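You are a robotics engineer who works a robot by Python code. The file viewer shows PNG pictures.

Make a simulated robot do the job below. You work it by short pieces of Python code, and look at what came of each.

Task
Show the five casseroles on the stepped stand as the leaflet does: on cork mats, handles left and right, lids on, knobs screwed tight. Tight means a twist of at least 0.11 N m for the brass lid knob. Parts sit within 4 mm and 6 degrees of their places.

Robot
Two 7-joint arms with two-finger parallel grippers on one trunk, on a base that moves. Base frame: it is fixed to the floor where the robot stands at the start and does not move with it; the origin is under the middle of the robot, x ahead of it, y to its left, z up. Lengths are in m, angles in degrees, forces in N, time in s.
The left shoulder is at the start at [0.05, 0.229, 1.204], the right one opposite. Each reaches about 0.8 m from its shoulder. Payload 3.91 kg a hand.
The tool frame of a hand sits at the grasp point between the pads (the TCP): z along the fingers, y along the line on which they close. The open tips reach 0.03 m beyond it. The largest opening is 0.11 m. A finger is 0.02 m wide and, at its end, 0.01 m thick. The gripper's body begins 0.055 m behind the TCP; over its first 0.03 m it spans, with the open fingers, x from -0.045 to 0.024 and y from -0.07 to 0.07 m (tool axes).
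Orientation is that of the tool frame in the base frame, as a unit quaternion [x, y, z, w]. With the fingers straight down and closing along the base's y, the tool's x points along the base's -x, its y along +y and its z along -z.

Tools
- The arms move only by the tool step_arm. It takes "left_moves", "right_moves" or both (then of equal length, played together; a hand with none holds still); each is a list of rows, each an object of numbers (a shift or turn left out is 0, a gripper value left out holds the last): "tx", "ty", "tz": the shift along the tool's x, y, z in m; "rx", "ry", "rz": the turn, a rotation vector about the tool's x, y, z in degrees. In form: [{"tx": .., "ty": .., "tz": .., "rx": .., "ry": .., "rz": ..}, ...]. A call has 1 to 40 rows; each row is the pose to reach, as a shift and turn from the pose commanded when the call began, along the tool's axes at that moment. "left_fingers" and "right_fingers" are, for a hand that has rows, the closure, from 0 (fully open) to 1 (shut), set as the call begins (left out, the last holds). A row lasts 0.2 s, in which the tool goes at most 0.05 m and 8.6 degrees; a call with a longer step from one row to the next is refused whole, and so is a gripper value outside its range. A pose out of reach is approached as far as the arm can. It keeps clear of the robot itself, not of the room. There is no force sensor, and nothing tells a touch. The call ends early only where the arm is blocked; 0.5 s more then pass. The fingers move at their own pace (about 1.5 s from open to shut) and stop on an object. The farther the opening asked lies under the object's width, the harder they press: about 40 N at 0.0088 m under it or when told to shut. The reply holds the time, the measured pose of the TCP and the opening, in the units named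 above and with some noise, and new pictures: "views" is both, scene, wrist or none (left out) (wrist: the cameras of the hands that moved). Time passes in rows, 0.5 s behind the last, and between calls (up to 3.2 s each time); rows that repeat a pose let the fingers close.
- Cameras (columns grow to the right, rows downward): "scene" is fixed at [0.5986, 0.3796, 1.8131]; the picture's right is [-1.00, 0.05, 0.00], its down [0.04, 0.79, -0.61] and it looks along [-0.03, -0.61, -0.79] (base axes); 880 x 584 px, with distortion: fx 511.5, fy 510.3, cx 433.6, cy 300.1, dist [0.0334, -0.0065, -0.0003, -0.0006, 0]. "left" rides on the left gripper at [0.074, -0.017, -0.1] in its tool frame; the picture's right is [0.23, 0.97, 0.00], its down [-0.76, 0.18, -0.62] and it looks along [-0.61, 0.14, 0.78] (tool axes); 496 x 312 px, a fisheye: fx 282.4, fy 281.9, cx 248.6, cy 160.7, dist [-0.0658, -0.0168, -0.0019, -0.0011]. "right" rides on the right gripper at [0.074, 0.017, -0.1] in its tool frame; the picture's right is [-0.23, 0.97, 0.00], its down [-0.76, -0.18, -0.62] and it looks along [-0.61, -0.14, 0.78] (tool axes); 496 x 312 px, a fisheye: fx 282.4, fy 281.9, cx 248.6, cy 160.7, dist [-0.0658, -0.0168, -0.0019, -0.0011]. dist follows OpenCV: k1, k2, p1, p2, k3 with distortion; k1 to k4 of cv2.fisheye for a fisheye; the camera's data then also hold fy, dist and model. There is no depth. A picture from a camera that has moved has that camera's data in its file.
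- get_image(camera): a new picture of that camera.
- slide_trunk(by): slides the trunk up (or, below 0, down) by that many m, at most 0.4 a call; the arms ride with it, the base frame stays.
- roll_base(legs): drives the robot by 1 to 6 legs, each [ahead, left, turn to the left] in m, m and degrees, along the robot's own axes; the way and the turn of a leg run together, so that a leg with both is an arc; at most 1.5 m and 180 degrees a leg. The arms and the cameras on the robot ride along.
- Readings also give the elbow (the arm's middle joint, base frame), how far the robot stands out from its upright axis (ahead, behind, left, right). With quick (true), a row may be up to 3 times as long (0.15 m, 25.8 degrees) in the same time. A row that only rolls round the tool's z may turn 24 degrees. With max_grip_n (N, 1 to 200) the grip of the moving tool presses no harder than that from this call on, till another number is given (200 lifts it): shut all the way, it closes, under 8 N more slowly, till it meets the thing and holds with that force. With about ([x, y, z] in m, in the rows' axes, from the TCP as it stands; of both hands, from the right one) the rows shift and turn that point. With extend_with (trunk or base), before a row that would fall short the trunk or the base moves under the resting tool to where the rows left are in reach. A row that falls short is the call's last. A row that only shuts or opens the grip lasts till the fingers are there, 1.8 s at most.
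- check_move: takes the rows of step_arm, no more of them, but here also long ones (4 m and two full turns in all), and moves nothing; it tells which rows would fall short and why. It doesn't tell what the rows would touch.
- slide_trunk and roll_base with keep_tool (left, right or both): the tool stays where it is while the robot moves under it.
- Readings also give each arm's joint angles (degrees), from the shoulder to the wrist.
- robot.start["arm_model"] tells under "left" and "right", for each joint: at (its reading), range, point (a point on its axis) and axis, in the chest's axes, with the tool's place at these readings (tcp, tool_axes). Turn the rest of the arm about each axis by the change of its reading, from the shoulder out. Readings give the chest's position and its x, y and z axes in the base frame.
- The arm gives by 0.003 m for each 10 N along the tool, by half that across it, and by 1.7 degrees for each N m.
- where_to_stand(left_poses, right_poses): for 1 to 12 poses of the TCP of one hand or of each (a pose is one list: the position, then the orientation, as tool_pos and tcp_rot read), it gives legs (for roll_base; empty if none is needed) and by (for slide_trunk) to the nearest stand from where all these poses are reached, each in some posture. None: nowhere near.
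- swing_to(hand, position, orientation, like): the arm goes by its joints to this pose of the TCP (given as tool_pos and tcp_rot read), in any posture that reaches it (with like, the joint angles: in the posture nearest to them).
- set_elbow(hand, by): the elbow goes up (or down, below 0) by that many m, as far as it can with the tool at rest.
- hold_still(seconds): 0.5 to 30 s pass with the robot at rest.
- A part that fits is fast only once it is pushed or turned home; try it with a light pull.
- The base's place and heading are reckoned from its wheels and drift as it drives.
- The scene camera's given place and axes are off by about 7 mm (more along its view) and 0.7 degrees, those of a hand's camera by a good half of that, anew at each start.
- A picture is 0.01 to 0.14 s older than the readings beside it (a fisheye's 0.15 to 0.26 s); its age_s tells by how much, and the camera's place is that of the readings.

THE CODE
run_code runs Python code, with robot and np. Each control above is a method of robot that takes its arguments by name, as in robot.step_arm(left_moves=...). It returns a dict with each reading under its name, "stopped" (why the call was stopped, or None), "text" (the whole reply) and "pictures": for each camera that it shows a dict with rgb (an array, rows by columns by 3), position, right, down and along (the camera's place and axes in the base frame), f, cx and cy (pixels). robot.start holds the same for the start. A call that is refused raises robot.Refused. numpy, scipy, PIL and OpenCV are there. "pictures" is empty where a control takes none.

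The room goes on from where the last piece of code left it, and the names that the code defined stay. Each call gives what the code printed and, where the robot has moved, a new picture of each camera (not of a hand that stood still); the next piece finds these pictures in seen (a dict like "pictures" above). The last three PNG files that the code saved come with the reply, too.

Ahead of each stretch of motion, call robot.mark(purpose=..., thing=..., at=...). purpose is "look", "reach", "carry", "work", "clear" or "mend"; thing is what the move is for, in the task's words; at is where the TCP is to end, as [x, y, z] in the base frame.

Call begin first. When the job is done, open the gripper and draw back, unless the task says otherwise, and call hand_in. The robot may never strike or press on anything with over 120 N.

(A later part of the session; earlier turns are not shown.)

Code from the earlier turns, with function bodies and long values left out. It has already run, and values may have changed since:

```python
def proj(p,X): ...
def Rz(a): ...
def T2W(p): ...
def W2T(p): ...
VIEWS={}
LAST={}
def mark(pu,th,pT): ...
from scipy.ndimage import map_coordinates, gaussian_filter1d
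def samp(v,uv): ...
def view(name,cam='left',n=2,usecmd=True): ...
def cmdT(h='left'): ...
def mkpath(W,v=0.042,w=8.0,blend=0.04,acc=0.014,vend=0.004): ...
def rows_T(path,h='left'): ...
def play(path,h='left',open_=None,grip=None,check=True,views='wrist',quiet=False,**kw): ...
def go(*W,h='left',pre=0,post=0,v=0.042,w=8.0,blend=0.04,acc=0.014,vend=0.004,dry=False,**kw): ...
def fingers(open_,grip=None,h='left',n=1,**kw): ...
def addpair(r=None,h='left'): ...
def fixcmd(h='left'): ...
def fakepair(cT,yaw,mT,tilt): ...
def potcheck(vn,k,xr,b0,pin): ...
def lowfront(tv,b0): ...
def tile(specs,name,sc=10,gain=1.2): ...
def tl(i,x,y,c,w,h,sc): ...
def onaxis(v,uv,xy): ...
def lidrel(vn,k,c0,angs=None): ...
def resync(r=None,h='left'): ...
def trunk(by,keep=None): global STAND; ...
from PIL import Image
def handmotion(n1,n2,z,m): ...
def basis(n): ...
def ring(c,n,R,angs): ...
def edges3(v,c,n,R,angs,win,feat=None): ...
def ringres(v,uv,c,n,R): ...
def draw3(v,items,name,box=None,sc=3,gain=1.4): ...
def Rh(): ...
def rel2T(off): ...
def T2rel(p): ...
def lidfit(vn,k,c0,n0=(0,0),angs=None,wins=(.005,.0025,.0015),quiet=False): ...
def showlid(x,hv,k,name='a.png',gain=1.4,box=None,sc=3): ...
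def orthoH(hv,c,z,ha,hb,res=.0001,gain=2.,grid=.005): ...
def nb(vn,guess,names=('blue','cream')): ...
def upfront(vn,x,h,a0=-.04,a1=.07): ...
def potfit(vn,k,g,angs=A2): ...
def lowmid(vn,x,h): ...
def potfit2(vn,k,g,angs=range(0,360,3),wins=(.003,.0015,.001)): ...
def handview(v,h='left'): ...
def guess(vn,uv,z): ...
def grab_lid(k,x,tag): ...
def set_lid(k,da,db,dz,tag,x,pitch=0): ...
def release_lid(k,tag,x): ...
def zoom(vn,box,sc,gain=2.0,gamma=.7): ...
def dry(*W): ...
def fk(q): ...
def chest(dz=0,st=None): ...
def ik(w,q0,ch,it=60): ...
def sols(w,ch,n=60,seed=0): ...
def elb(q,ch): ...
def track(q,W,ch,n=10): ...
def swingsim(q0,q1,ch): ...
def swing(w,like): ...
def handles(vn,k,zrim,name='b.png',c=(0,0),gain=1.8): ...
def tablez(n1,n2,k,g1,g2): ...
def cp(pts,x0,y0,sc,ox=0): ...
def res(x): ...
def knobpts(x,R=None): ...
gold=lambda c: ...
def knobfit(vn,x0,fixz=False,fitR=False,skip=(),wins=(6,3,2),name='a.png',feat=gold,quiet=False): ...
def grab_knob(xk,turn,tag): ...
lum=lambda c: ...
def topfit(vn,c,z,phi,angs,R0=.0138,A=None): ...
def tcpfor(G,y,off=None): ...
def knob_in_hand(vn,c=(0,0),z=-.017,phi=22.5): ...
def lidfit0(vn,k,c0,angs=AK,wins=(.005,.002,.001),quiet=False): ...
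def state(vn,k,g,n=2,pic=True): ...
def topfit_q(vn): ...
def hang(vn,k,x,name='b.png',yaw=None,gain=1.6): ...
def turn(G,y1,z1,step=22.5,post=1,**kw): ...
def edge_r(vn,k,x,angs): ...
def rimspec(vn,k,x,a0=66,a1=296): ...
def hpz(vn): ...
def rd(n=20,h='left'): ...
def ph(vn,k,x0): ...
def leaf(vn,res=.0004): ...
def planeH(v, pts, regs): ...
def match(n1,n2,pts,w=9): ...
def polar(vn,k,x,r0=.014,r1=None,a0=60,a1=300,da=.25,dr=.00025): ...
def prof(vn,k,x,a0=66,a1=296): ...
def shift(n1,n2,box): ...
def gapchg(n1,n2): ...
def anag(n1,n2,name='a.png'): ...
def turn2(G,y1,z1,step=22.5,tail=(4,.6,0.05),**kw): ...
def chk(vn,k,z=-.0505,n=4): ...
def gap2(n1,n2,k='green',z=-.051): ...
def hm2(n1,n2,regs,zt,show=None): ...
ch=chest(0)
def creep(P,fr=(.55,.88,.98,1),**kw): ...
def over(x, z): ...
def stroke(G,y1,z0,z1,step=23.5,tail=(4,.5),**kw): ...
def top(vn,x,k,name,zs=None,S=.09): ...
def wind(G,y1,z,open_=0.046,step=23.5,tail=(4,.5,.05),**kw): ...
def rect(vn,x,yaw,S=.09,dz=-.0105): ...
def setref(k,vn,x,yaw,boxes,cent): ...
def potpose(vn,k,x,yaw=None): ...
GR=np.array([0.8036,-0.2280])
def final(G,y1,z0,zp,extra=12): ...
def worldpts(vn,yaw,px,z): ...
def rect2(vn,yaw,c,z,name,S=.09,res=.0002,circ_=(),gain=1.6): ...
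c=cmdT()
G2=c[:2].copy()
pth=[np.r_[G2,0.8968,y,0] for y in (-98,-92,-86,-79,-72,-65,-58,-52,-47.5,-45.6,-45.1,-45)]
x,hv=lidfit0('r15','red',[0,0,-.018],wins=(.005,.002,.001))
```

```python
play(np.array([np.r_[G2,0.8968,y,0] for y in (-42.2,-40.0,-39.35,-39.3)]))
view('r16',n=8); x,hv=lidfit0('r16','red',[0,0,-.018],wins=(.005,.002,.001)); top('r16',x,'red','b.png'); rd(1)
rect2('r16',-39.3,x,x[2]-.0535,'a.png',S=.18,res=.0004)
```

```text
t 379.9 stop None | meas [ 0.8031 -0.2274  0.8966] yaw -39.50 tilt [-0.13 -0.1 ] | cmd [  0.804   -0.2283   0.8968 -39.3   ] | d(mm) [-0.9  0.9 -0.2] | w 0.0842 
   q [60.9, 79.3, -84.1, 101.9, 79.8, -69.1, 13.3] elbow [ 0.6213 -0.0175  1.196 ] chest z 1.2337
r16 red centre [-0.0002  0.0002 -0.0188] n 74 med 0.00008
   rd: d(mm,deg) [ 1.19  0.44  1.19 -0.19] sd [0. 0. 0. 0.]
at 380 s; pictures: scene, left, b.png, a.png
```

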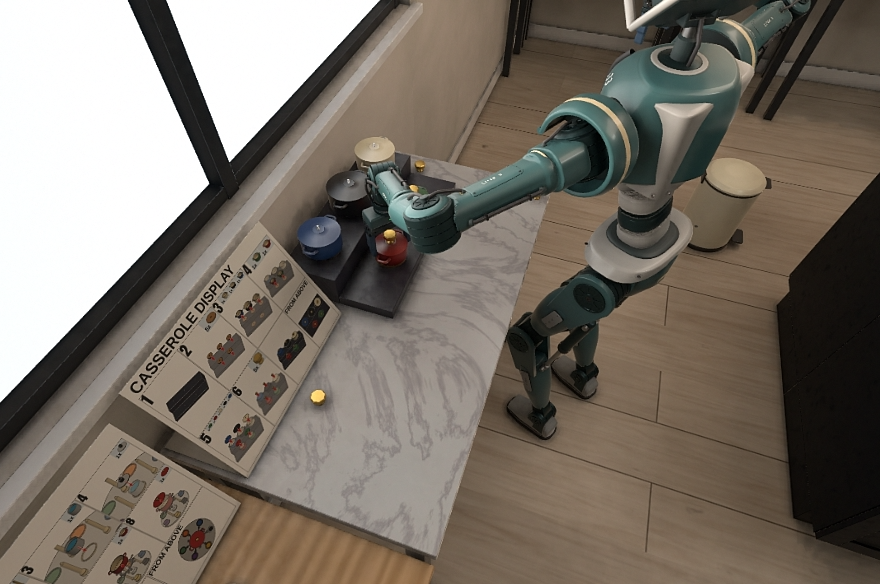

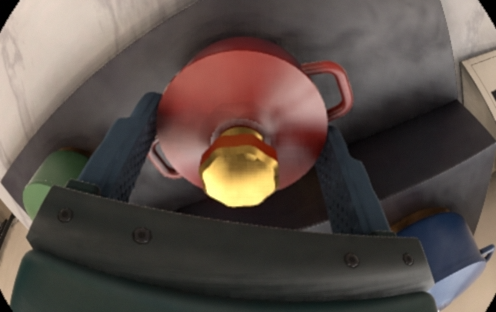

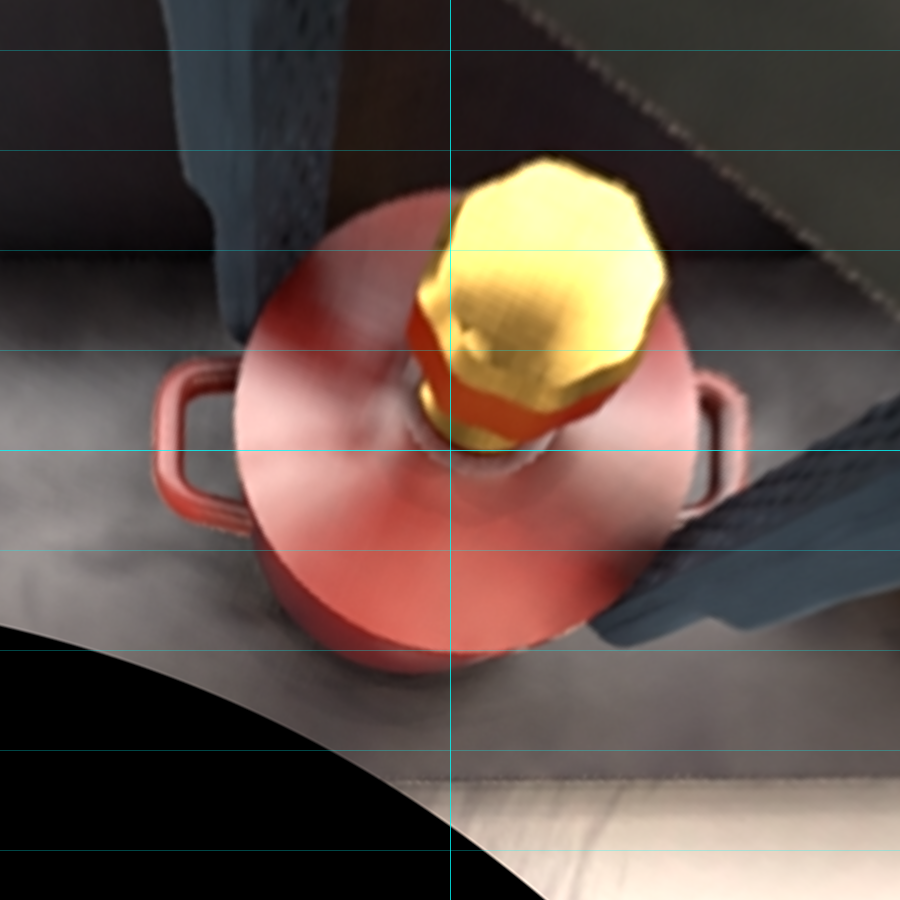

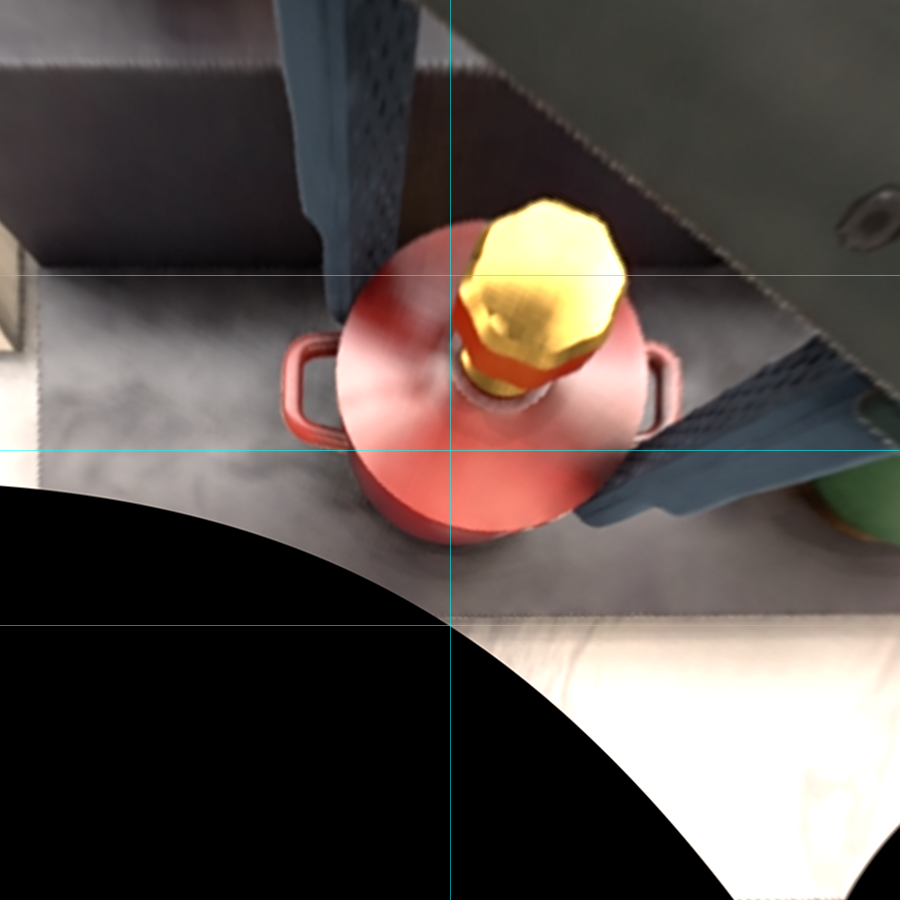

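```python
def stepoff(vn,yaw,x,h,sides=((-.09,-.06),(.06,.09)),dbg=False):
    hv=handview(VIEWS[vn]); Rw=Rz(np.radians(-yaw)); z=x[2]-h; res=[]
    for a0 in (-.07,.07):
        es=[]
        for b in np.arange(-.11,.111,.004):
            dr=np.linspace(-.007,.007,141); Pw=np.c_[a0+dr,np.full(141,b),np.zeros(141)]; P=Pw@Rw.T+np.r_[x[:2],z]; uv=proj(hv,T2W(P)); col=samp(hv,uv)
            if np.isnan(col).any(): continue
            g=-gaussian_filter1d(col.mean(1),7,order=1,mode='nearest'); i=np.argmax(g[8:-8])+8; es.append((b,a0+dr[i],g[i]))
        es=np.array(es); res.append(es)
        if dbg: print(np.round(es*[1000,1000,10],1).T)
    return res
for vn,yaw,z0 in [('r3',100,-.0544),('r10',100,-.051),('r14',-102.2-1.8,-.0188),('r16',-39.3,-.0188),('r12',-160,-.0433)]:
    xx,_=lidfit0(vn,'red',[0,0,z0],quiet=True)
    rect2(vn,yaw,xx,xx[2]-.0535,vn+'.png',S=.10,res=.0004)
Image.fromarray(np.hstack([np.array(Image.open(v+'.png')) for v in ['r3','r10','r14']])).save('a.png')
```

```text
at 380 s; pictures: r16.png, r12.png, a.png
```

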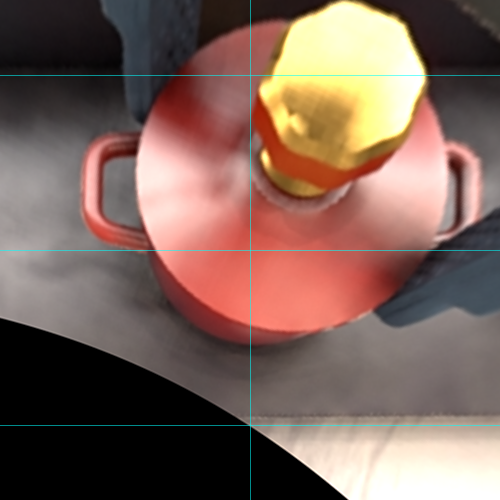

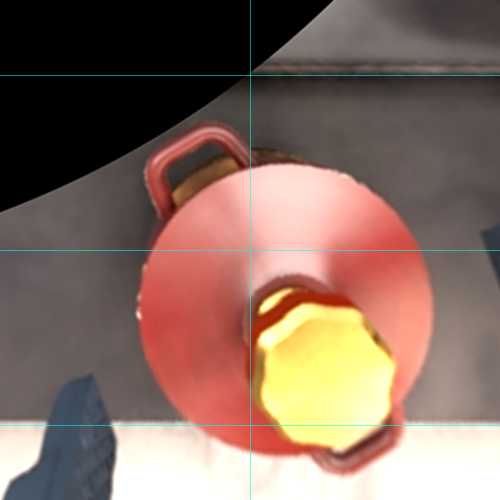

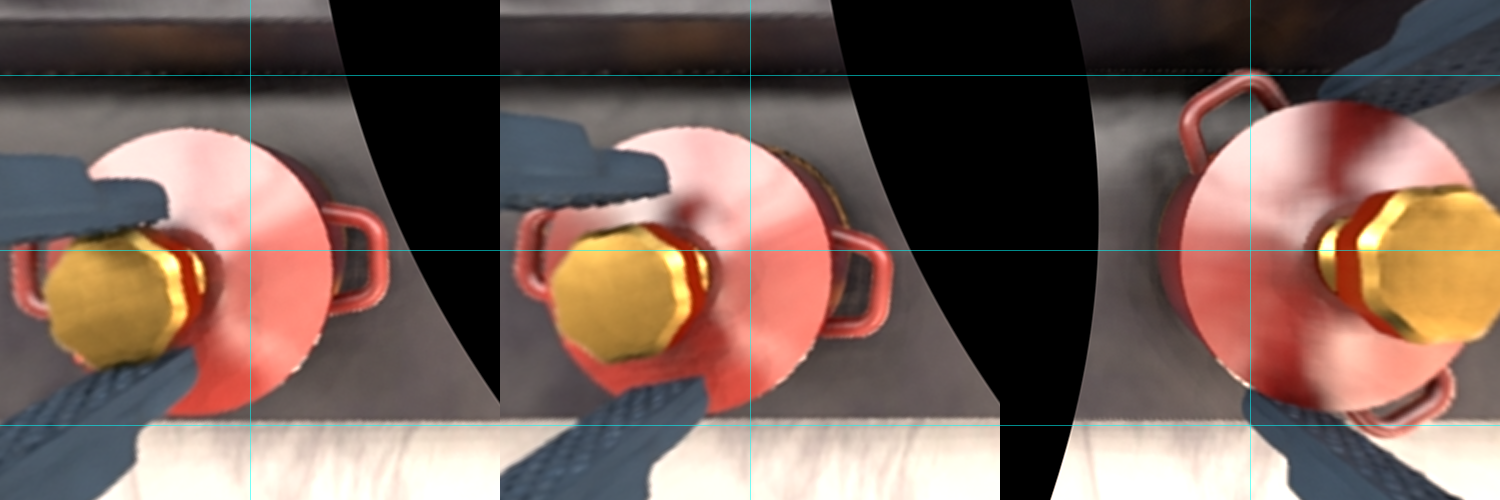

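```python
G3=G2+[.0019,.0005]
play(np.array([np.r_[G2+(G3-G2)*f,0.8968,-39.3,0] for f in (.6,.95,1)]))
view('r17',n=6); x,hv=lidfit0('r17','red',[0,0,-.018],wins=(.005,.002,.001)); top('r17',x,'red','b.png'); rect2('r17',-39.3,x,x[2]-.0535,'a.png',S=.18,res=.0004)
K1=np.array([0.4985,-0.614]); y=18.1
dry(np.r_[G3,0.97,-41],np.r_[0.71,-0.35,0.97,-20],np.r_[K1,0.91,y-3],np.r_[K1,0.8394,y],np.r_[K1,0.90,y+5],np.r_[0.72,-0.47,1.03,60],np.r_[0.946,-0.3148,1.04,105],np.r_[0.946,-0.3148,1.0,110])
q0=np.array(LAST['r']['left_joint angles'])
Wk=[np.r_[G3,0.897,-39],np.r_[G3,0.97,-41],np.r_[0.71,-0.35,0.97,-20],np.r_[K1,0.91,y-3],np.r_[K1,0.8394,y]]
qk=track(q0,Wk,ch); print(np.round(qk,1))
print(np.round(track(qk,[Wk[-1],np.r_[K1,0.90,y+5],np.r_[0.72,-0.47,1.03,60],np.r_[0.946,-0.3148,1.04,105],np.r_[0.946,-0.3148,1.0,110]],ch),1))
```

```text
t 380.6 stop None | meas [ 0.8034 -0.2274  0.8966] yaw -39.40 tilt [-0.24 -0.08] | cmd [  0.8059  -0.2278   0.8968 -39.3   ] | d(mm) [-2.5  0.4 -0.2] | w 0.0842 
   q [60.9, 79.3, -84.1, 101.6, 80.0, -69.1, 13.1] elbow [ 0.6215 -0.019   1.1993] chest z 1.2337
r17 red centre [-0.0002  0.0002 -0.0188] n 72 med 0.00008
8 every row is in reach
[ 53.3   7.5 -92.7  99.4  52.9 -89.  139.9]
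[ 68.1  50.6 -59.   64.9  71.7 -96.2 148.2]
at 381 s; pictures: scene, b.png, a.png
```

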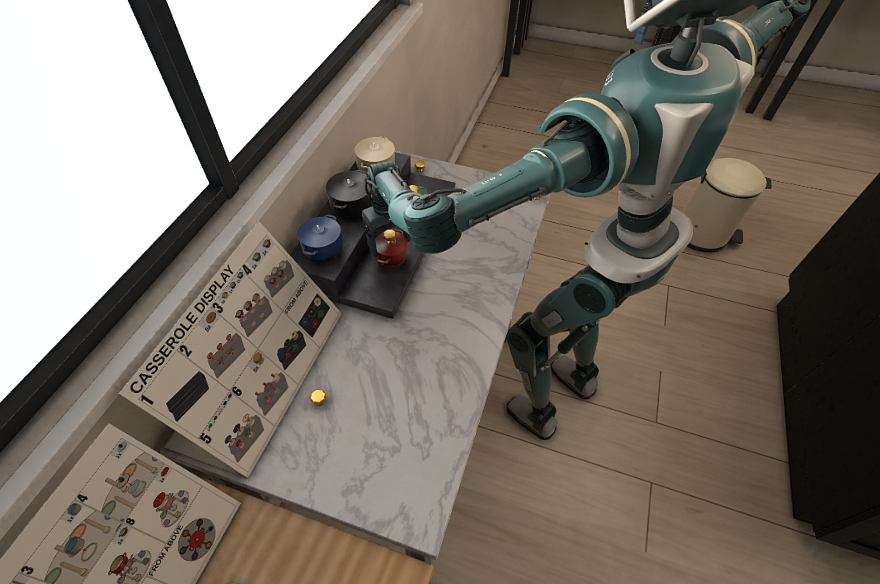

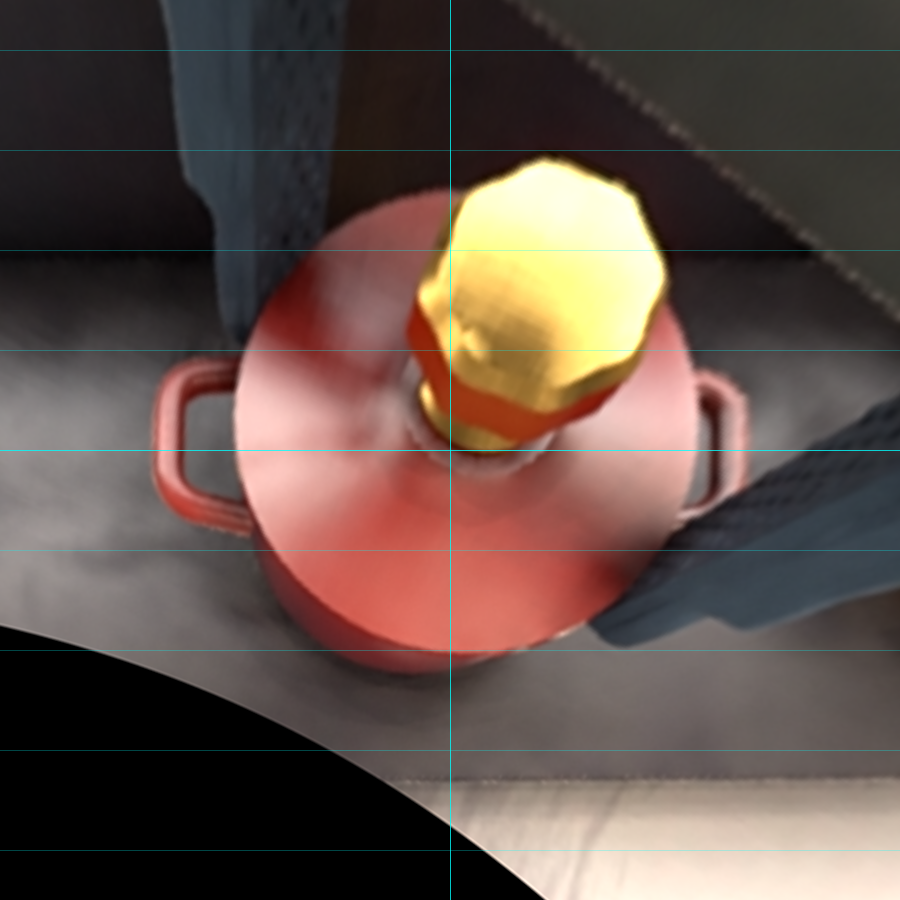

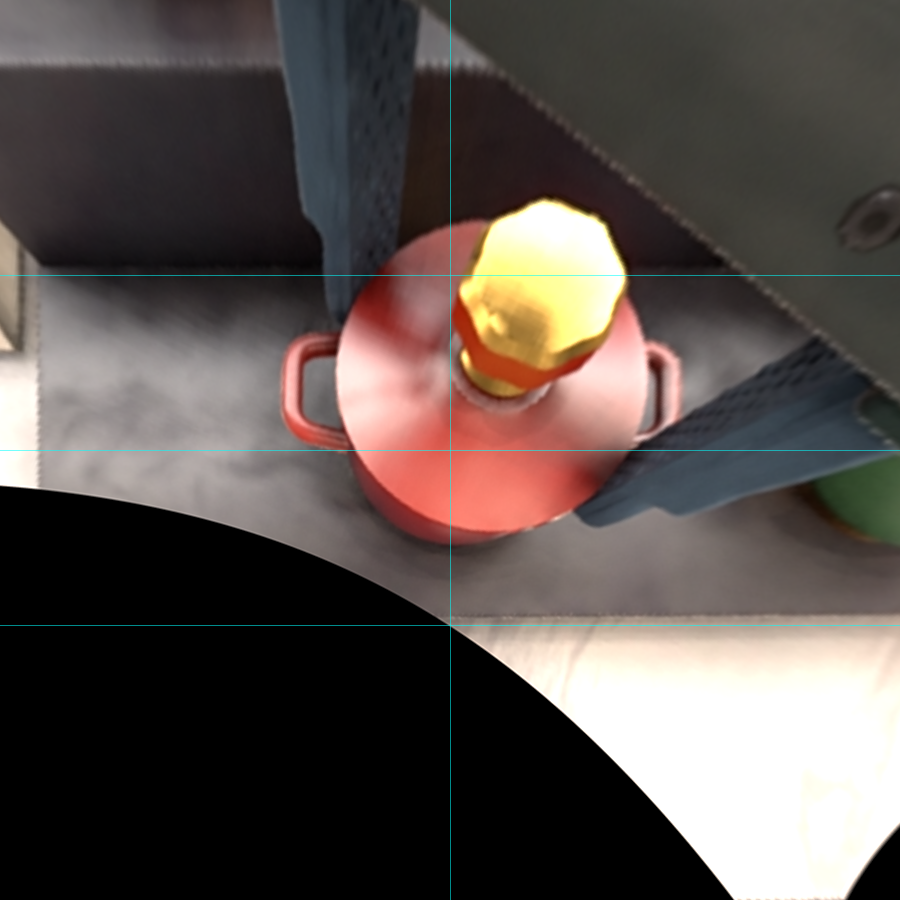

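```python
G4=G3+[.0010,.0003]
play(np.array([np.r_[G3+(G4-G3)*f,z,-39.6,0] for f,z in ((.6,.8976),(.95,.8978),(1,.8978),(1,.8977))]))
view('r18',n=6); x,hv=lidfit0('r18','red',[0,0,-.018],wins=(.005,.002,.001)); top('r18',x,'red','b.png'); rect2('r18',-39.6,x,x[2]-.0535,'a.png',S=.18,res=.0004); rd(1); anag('r16','r18','c.png')
```

```text
t 381.7 stop None | meas [ 0.8055 -0.2281  0.8972] yaw -39.40 tilt [-0.24 -0.08] | cmd [  0.8069  -0.2275   0.8977 -39.6   ] | d(mm) [-1.4 -0.6 -0.5] | w 0.0842 
   q [60.9, 79.1, -84.0, 101.1, 80.2, -69.2, 12.7] elbow [ 0.6221 -0.0175  1.1983] chest z 1.2337
r18 red centre [-0.0002  0.0002 -0.0188] n 72 med 0.00008
   rd: d(mm,deg) [-1.02 -1.17  0.25  0.2 ] sd [0. 0. 0. 0.]
at 382 s; pictures: scene, b.png, a.png, c.png
```

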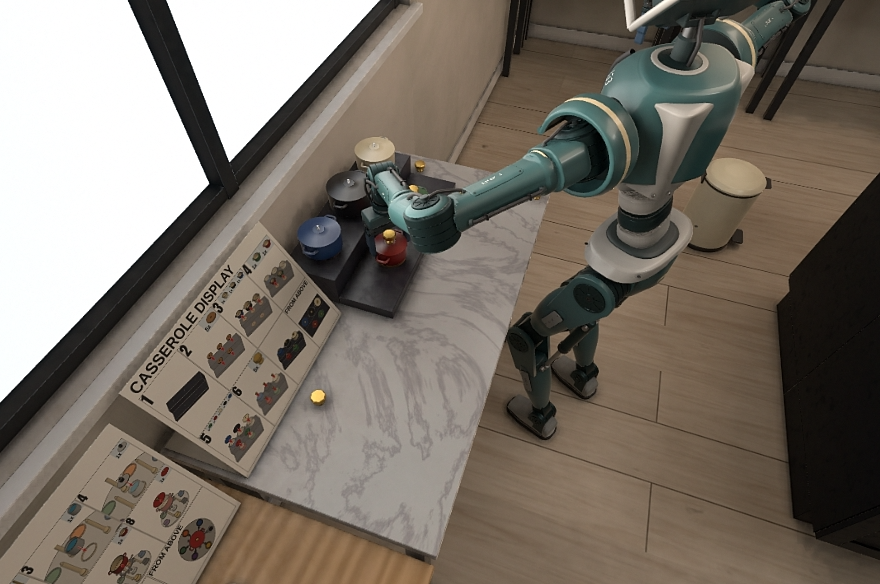

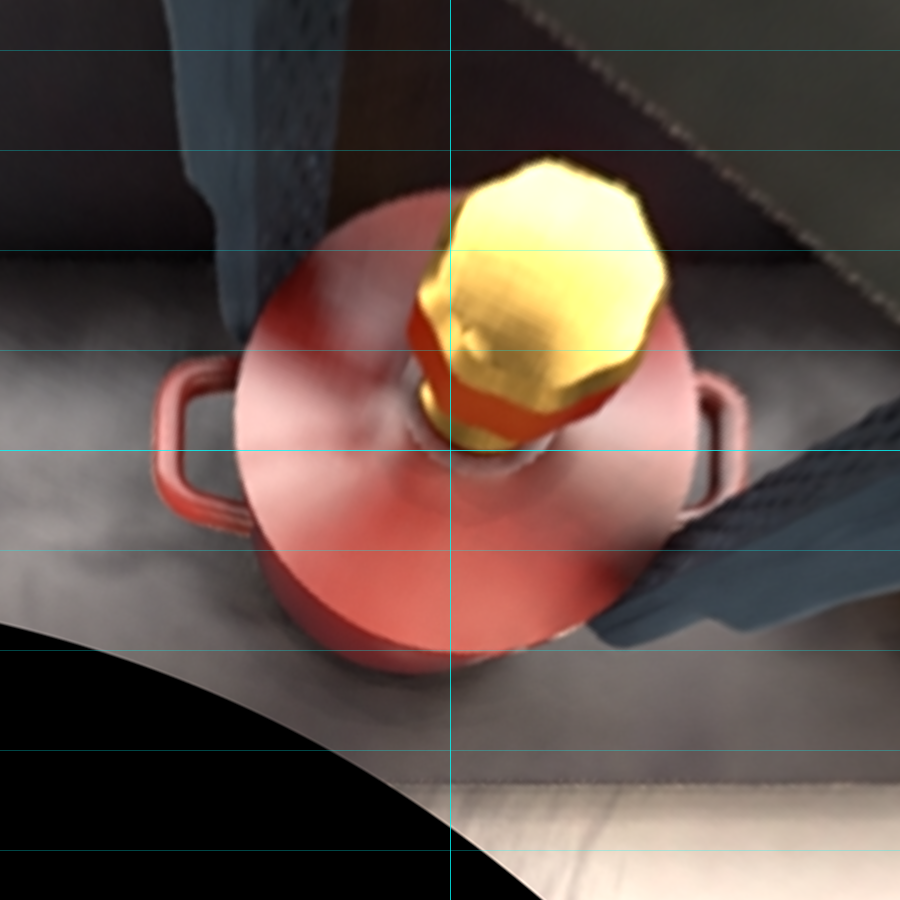

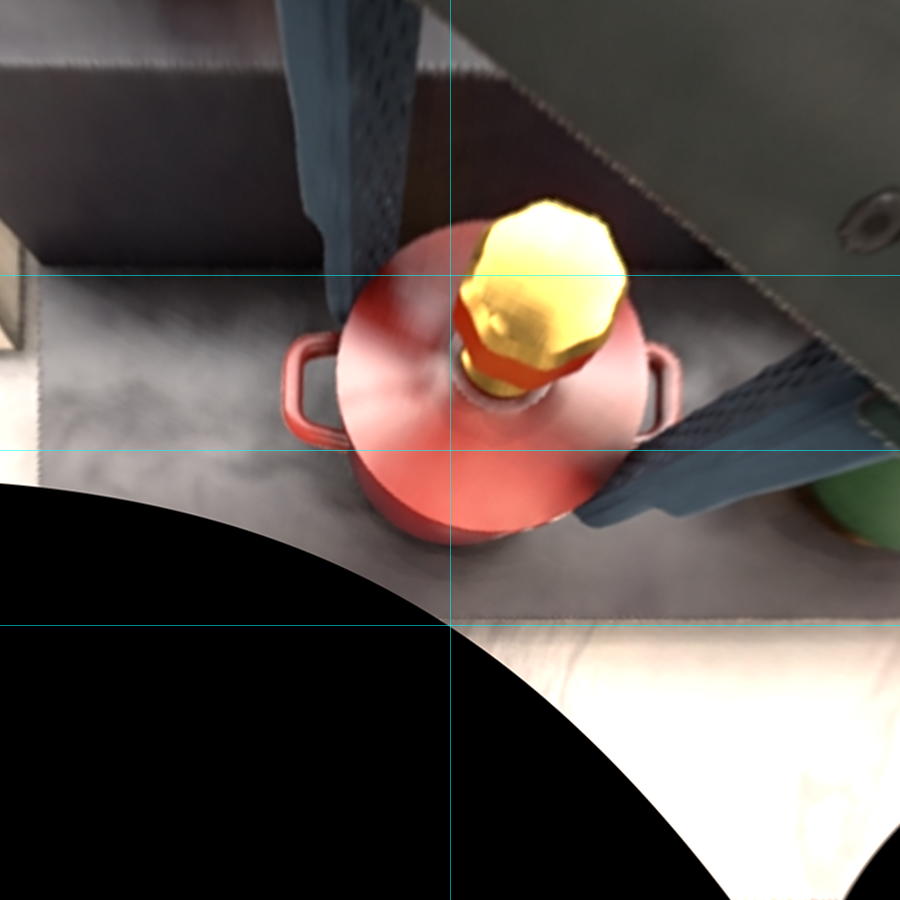

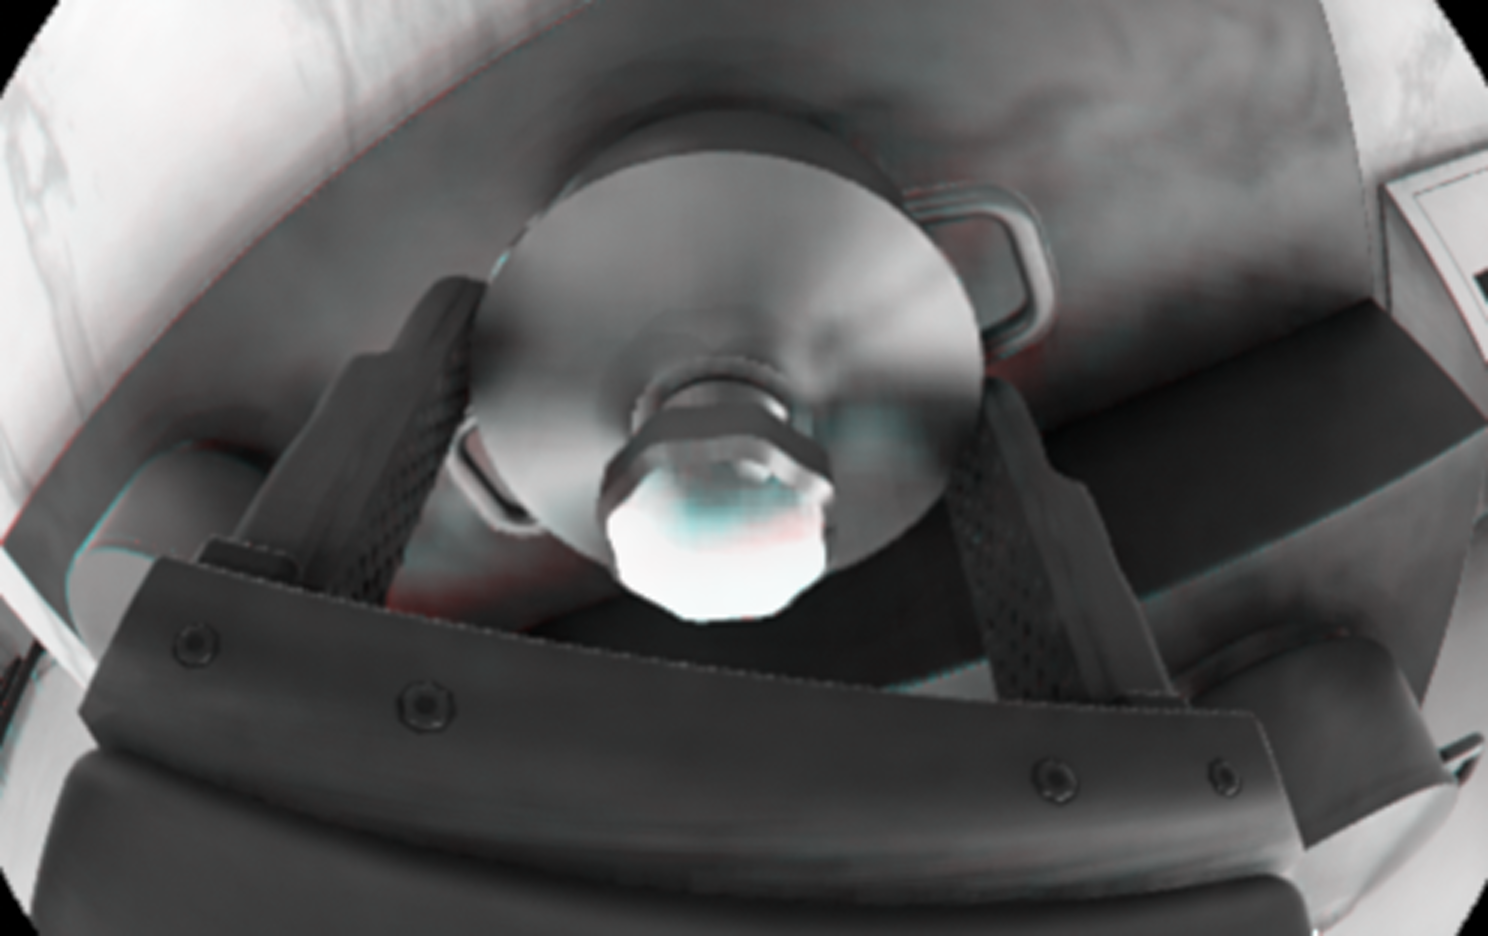

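```python
y=18.1; c=cmdT(); Gc=np.array([0.8052,-0.228])
mark('clear','red casserole',np.r_[Gc,0.965])
play(np.array([np.r_[c,0]]*2+[np.r_[Gc,z,yy,0] for z,yy in ((0.898,-41),(0.903,-42),(0.915,-42),(0.932,-42),(0.945,-41.5),(0.950,-41))]),open_=0.100)
view('r19',n=4)
mark('reach','brass lid knob',np.r_[K1,0.8394])
go(np.r_[Gc,0.975,-39],np.r_[0.71,-0.35,0.975,-20],np.r_[K1,0.91,y-3],np.r_[K1,0.875,y],vend=.001,acc=.011,open_=0.056)
```

```text
t 384.0 stop None | meas [ 0.8028 -0.2284  0.9499] yaw -40.99 tilt [0. 0.] | cmd [  0.8052  -0.228    0.95   -41.    ] | d(mm) [-2.4 -0.4 -0.1] | w 0.1003 
   q [64.7, 82.5, -79.8, 105.8, 82.8, -76.7, 11.5] elbow [ 0.6126 -0.0083  1.2142] chest z 1.2337
t 387.7 stop None | meas [ 0.4999 -0.6145  0.8747] yaw 18.00 tilt [-0.25  0.03] | cmd [ 0.4985 -0.614   0.875  18.1   ] | d(mm) [ 1.4 -0.5 -0.3] | w 0.0558 
   q [57.3, 7.4, -91.1, 103.3, 57.5, -92.3, 142.2] elbow [ 0.6541 -0.3571  1.0634] chest z 1.2315
at 388 s; pictures: scene, left
```

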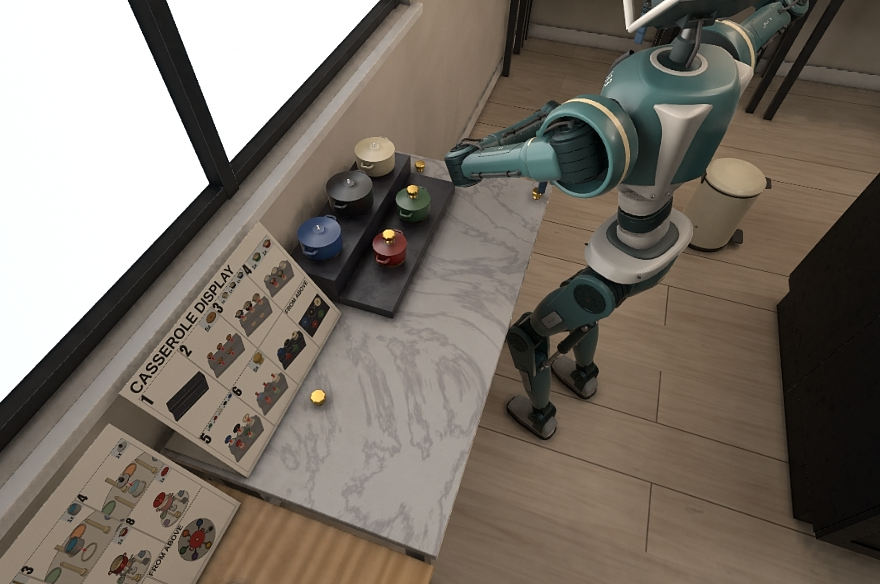

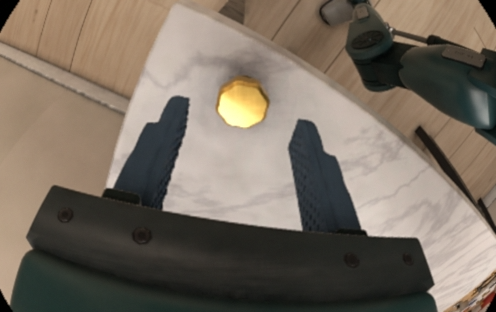

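```python
x,hv=lidfit0('r19','red',[0,0,-.072],wins=(.007,.004,.002,.001)); top('r19',x,'red','b.png',-41); rect2('r19',-41,x,x[2]-.0535,'c.png',S=.18,res=.0004)
view('k1a',n=4); xk,_=knobfit('k1a',[0,0,-.0526,22.5],fixz=True); print(xk); xk2,_=knobfit('k1a',[0,0,-.0526,22.5],name=None); rd(1)
```

```text
r19 red centre [ 0.0008  0.0011 -0.0701] n 76 med 0.00008
k1a knob top [ 0.002   0.0005 -0.0526] corner dir -22.4 R 0.0163 med px 0.22
[  0.002    0.0005  -0.0526 -22.3711]
k1a knob top [ 0.0025  0.0005 -0.0534] corner dir 22.4 R 0.0163 med px 0.20
   rd: d(mm,deg) [ 0.92  0.1   0.37 -0.16] sd [0. 0. 0. 0.]
at 388 s; pictures: b.png, c.png, a.png
```

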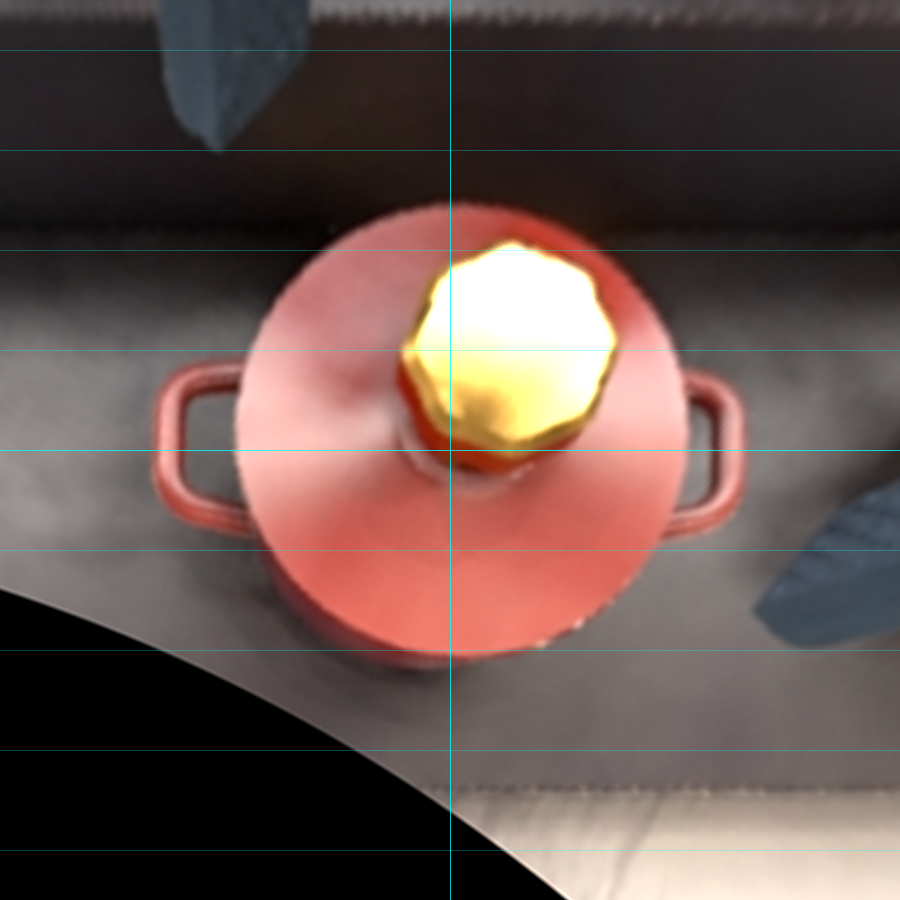

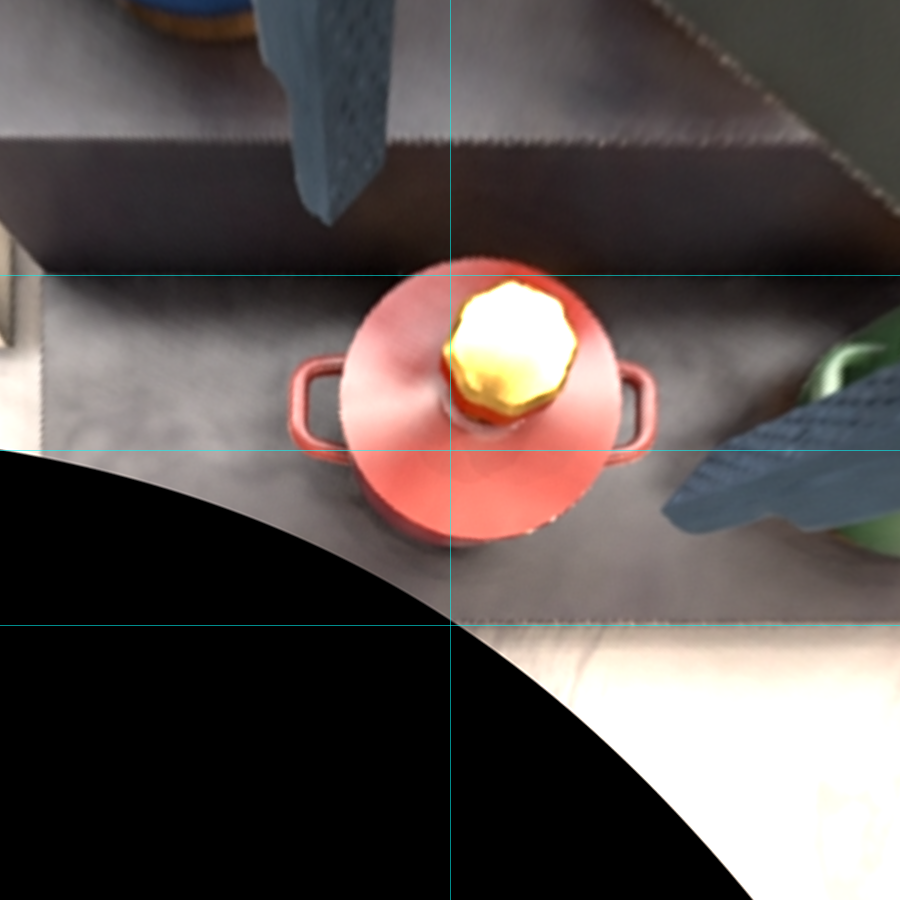

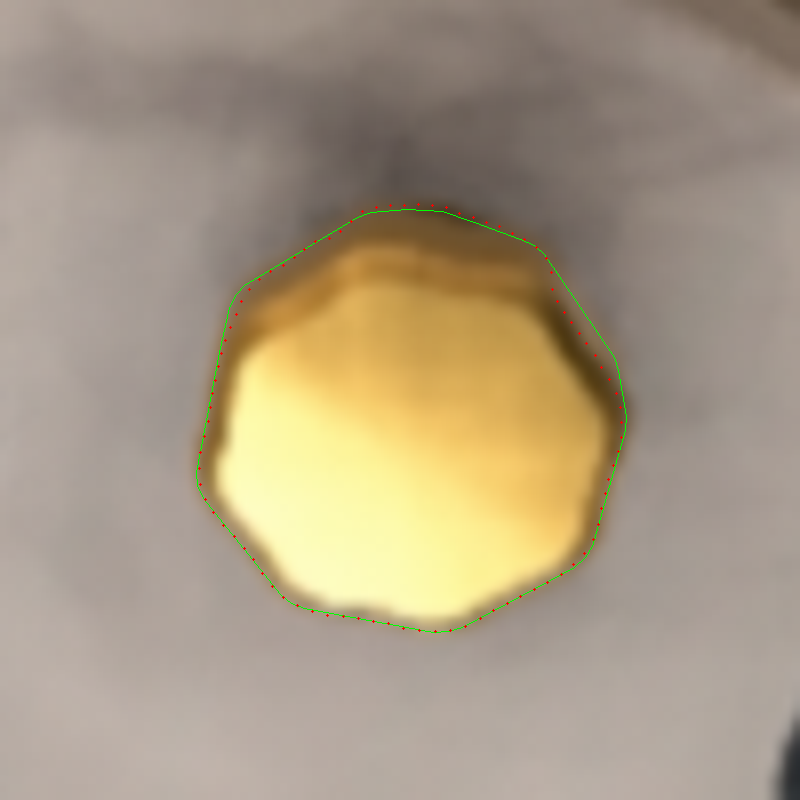

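```python
xb=grab_knob([xk[0]+.0017,xk[1],xk[2]],0.1,'k1b'); print(knob_in_hand('k1b'))
print([ (n,v['stand']) for n,v in VIEWS.items() if v.get('cam')=='scene'])
```

```text
t 388.8 stop None | meas [ 0.5011 -0.6121  0.8375] yaw 17.89 tilt [-0.19  0.17] | cmd [ 0.5019 -0.6124  0.8394 18.2   ] | d(mm) [-0.8  0.2 -1.9] | w 0.0558 
   q [54.3, 7.9, -93.5, 99.5, 54.0, -88.2, 139.9] elbow [ 0.6433 -0.3481  1.0509] chest z 1.2315
t 389.6 stop None | meas [ 0.5009 -0.6122  0.8376] yaw 18.23 tilt [-0.21 -0.08] | cmd [ 0.5019 -0.6124  0.8394 18.2   ] | d(mm) [-1.   0.2 -1.8] | w 0.0309 
   q [54.2, 7.9, -93.4, 99.5, 53.9, -88.2, 140.2] elbow [ 0.6433 -0.3481  1.0509] chest z 1.2315
k1b knob top [-0.0019 -0.0003 -0.0146] corner dir -21.2 R 0.0163 med px 0.20
k1b c [-0.0006  0.0001] R0 0.01409 A 0.00044 phi 22.1 med 0.00005
  knob [-0.001   0.     -0.0163]
[-0.001   0.     -0.0163 22.0601]
[('S0', 0), ('Sx', 5), ('Sm', 4), ('sK', 5), ('sL', 5), ('sM', 5), ('sN', 5), ('sO', 5), ('sP', 5)]
at 390 s; pictures: scene, left, a.png
```

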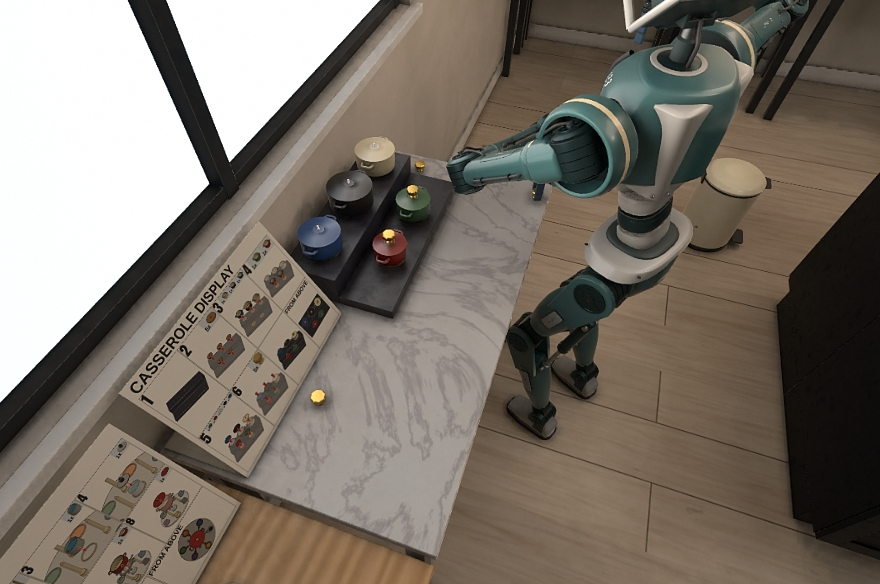

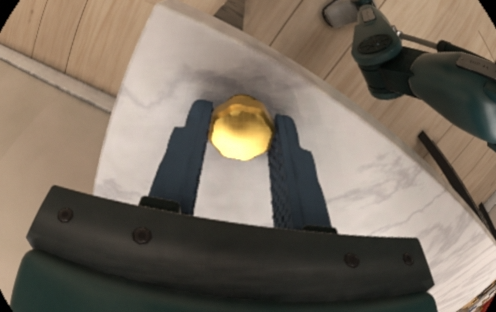

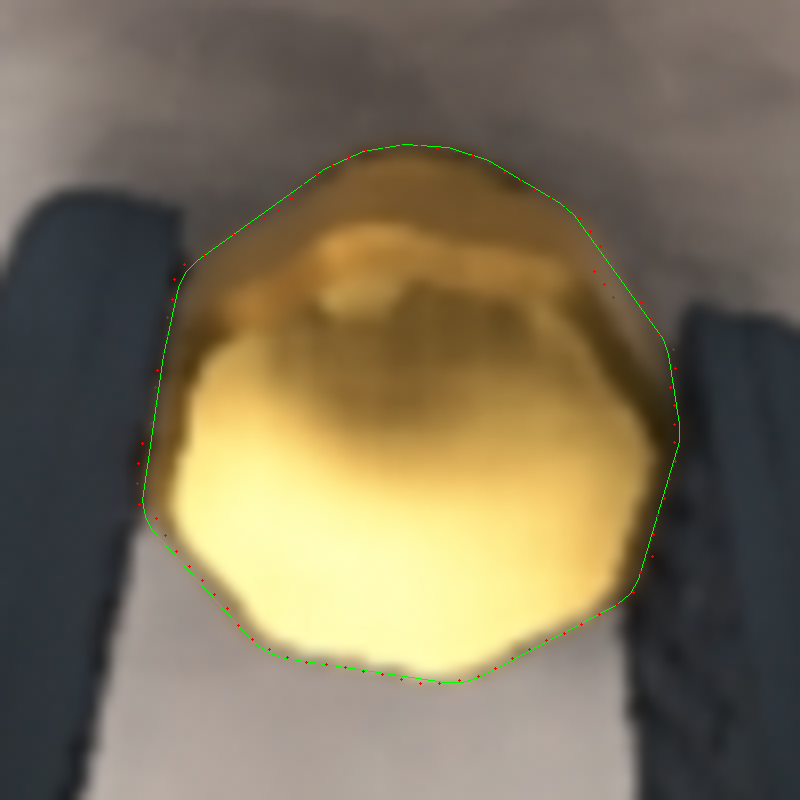

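```python
KO=np.array([-.0009,0,-.0164])
v=view('sQ','scene',n=8)
print(np.round(W2T(v['position']),3),np.round(W2T(VIEWS['sP']['position']),3))
from scipy.optimize import least_squares
pts3=np.array([[.7365,-.0665,.83],[.877,-.0665,.83],[.877,-.0665,.89],[.7365,-.5625,.83],[.877,-.5625,.89],[.805,-.399,.921],[.805,-.229,.917],[.946,-.3148,.975],[.9485,-.148,.969],[.946,-.4797,.972],[.805,.189,.826],[.469,.393,.80]])
print(np.round(proj(v,T2W(pts3)),1))
bs=np.arange(-.7,.3,.02)
draw3(v,[(pts3,(255,0,0)),(np.c_[0*bs+1.04,bs,0*bs+1.05],(0,255,0)),(np.c_[0*bs+1.07,bs,0*bs+1.05],(0,255,255)),(np.c_[0*bs+1.10,bs,0*bs+1.05],(255,255,0)),(np.c_[0*bs+1.07,bs,0*bs+.80],(255,0,255))],'a.png',box=(160,60,480,330),sc=4)
```

```text
[0.413 0.576 1.813] [0.413 0.576 1.813]
[[392.5 313.5]
 [338.6 298.3]
 [334.8 282.6]
 [455.3 183.9]
 [409.5 157.1]
 [412.9 189.7]
 [388.8 234.5]
 [347.6 181.7]
 [316.8 227.8]
 [373.5 144.7]
 [317.5 398.5]
 [437.1 559.2]]
at 390 s; pictures: a.png
```

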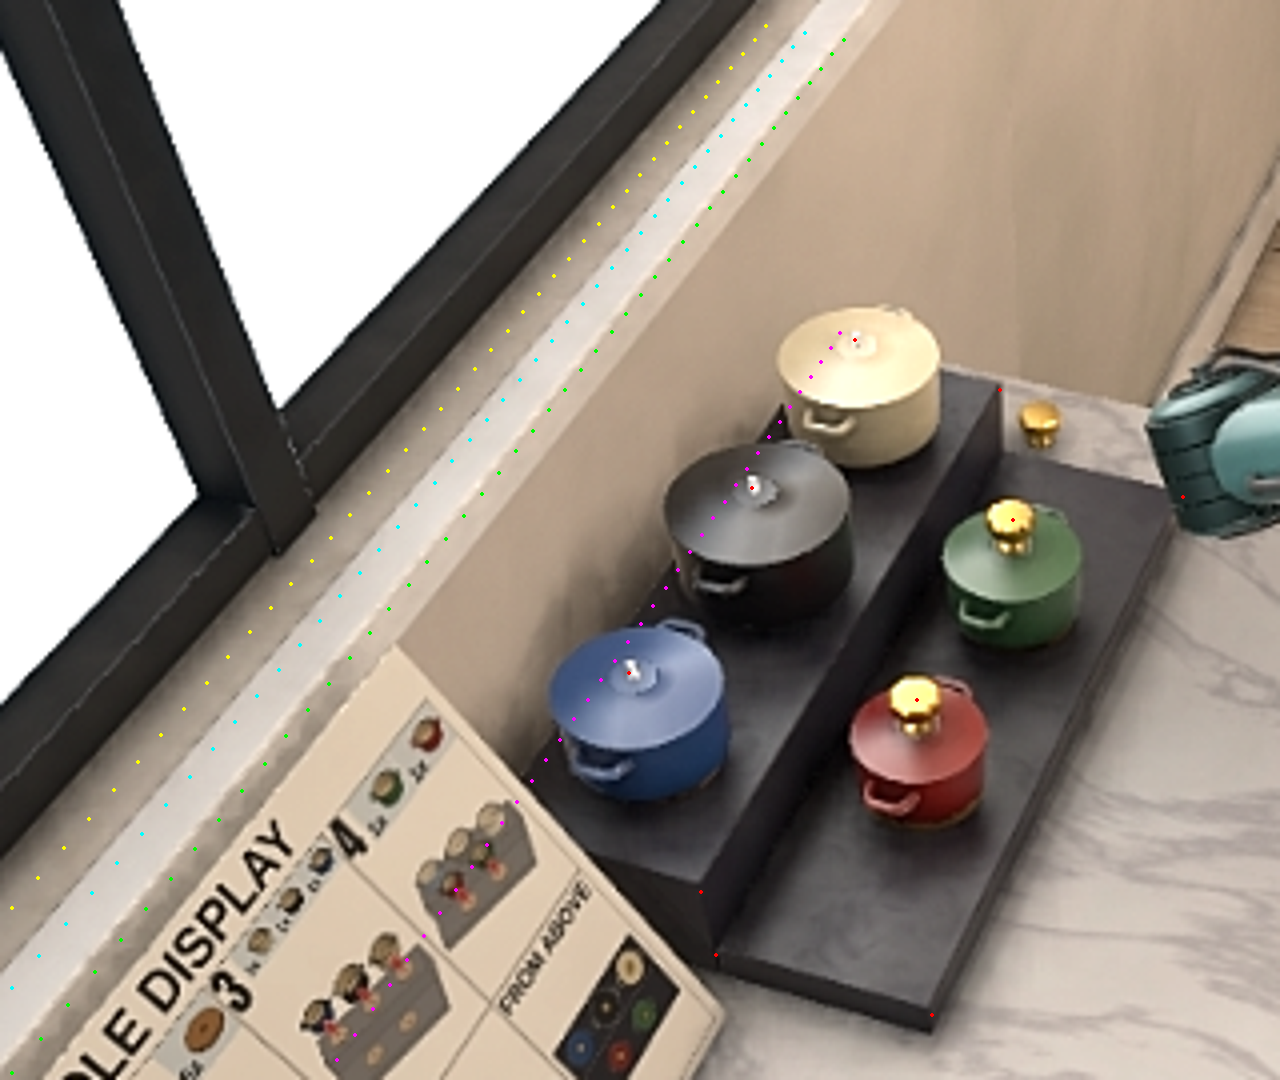

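```python
def go2(*W,**kw):
    c=np.r_[cmdT(),0]; Ws=[c]+[np.r_[w,0][:5] for w in W]; P=Ws[-1].copy(); Ws[-1]=P+[0,0,.003,0,0]
    path=mkpath(Ws,.042,8.0,kw.pop('blend',.035),.013,.005); path=np.array(list(path)+[P+[0,0,.0006,0,0],P+[0,0,.0001,0,0],P])
    if kw.pop('dry',False): print(len(path),robot.check_move(left_moves=rows_T(path))['text']); return path
    return play(path,**kw)
GK=np.array([0.946,-0.3148]); y0=122; P=np.r_[tcpfor(GK,y0),1.0215,y0]; c=cmdT()
mark('carry','brass lid knob to the black lid',np.r_[P[:2],1.008])
go2(np.r_[c[:2],0.90,c[3]+8],np.r_[0.72,-0.47,1.035,68],np.r_[P[:2],1.045,y0-4],P)
view('b1',n=6); x,hv=lidfit0('b1','black',[-.001,0,-.067],wins=(.007,.004,.002,.001)); showlid(x,hv,'black',gain=1.5); print(knob_in_hand('b1')); rd(1); top('b1',x,'black','b.png')
```

```text
t 394.2 stop None | meas [ 0.9453 -0.3135  1.0216] yaw 122.20 tilt [-0.03 -0.11] | cmd [  0.9455  -0.314    1.0215 122.    ] | d(mm) [-0.2  0.5  0.1] | w 0.0309 
   q [71.1, 51.2, -60.1, 65.5, 73.1, -98.4, 160.8] elbow [ 0.7041 -0.1425  1.1764] chest z 1.2311
b1 black centre [ 0.0001  0.0017 -0.068 ] n 59 med 0.00016
b1 c [0.0002 0.0001] R0 0.01411 A 0.00042 phi 22.4 med 0.00021
  knob [-0.0003  0.     -0.0162]
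[-0.0003  0.     -0.0162 22.4357]
   rd: d(mm,deg) [ 0.48  0.4  -0.43  0.19] sd [0. 0. 0. 0.]
at 394 s; pictures: scene, left, a.png, b.png
```

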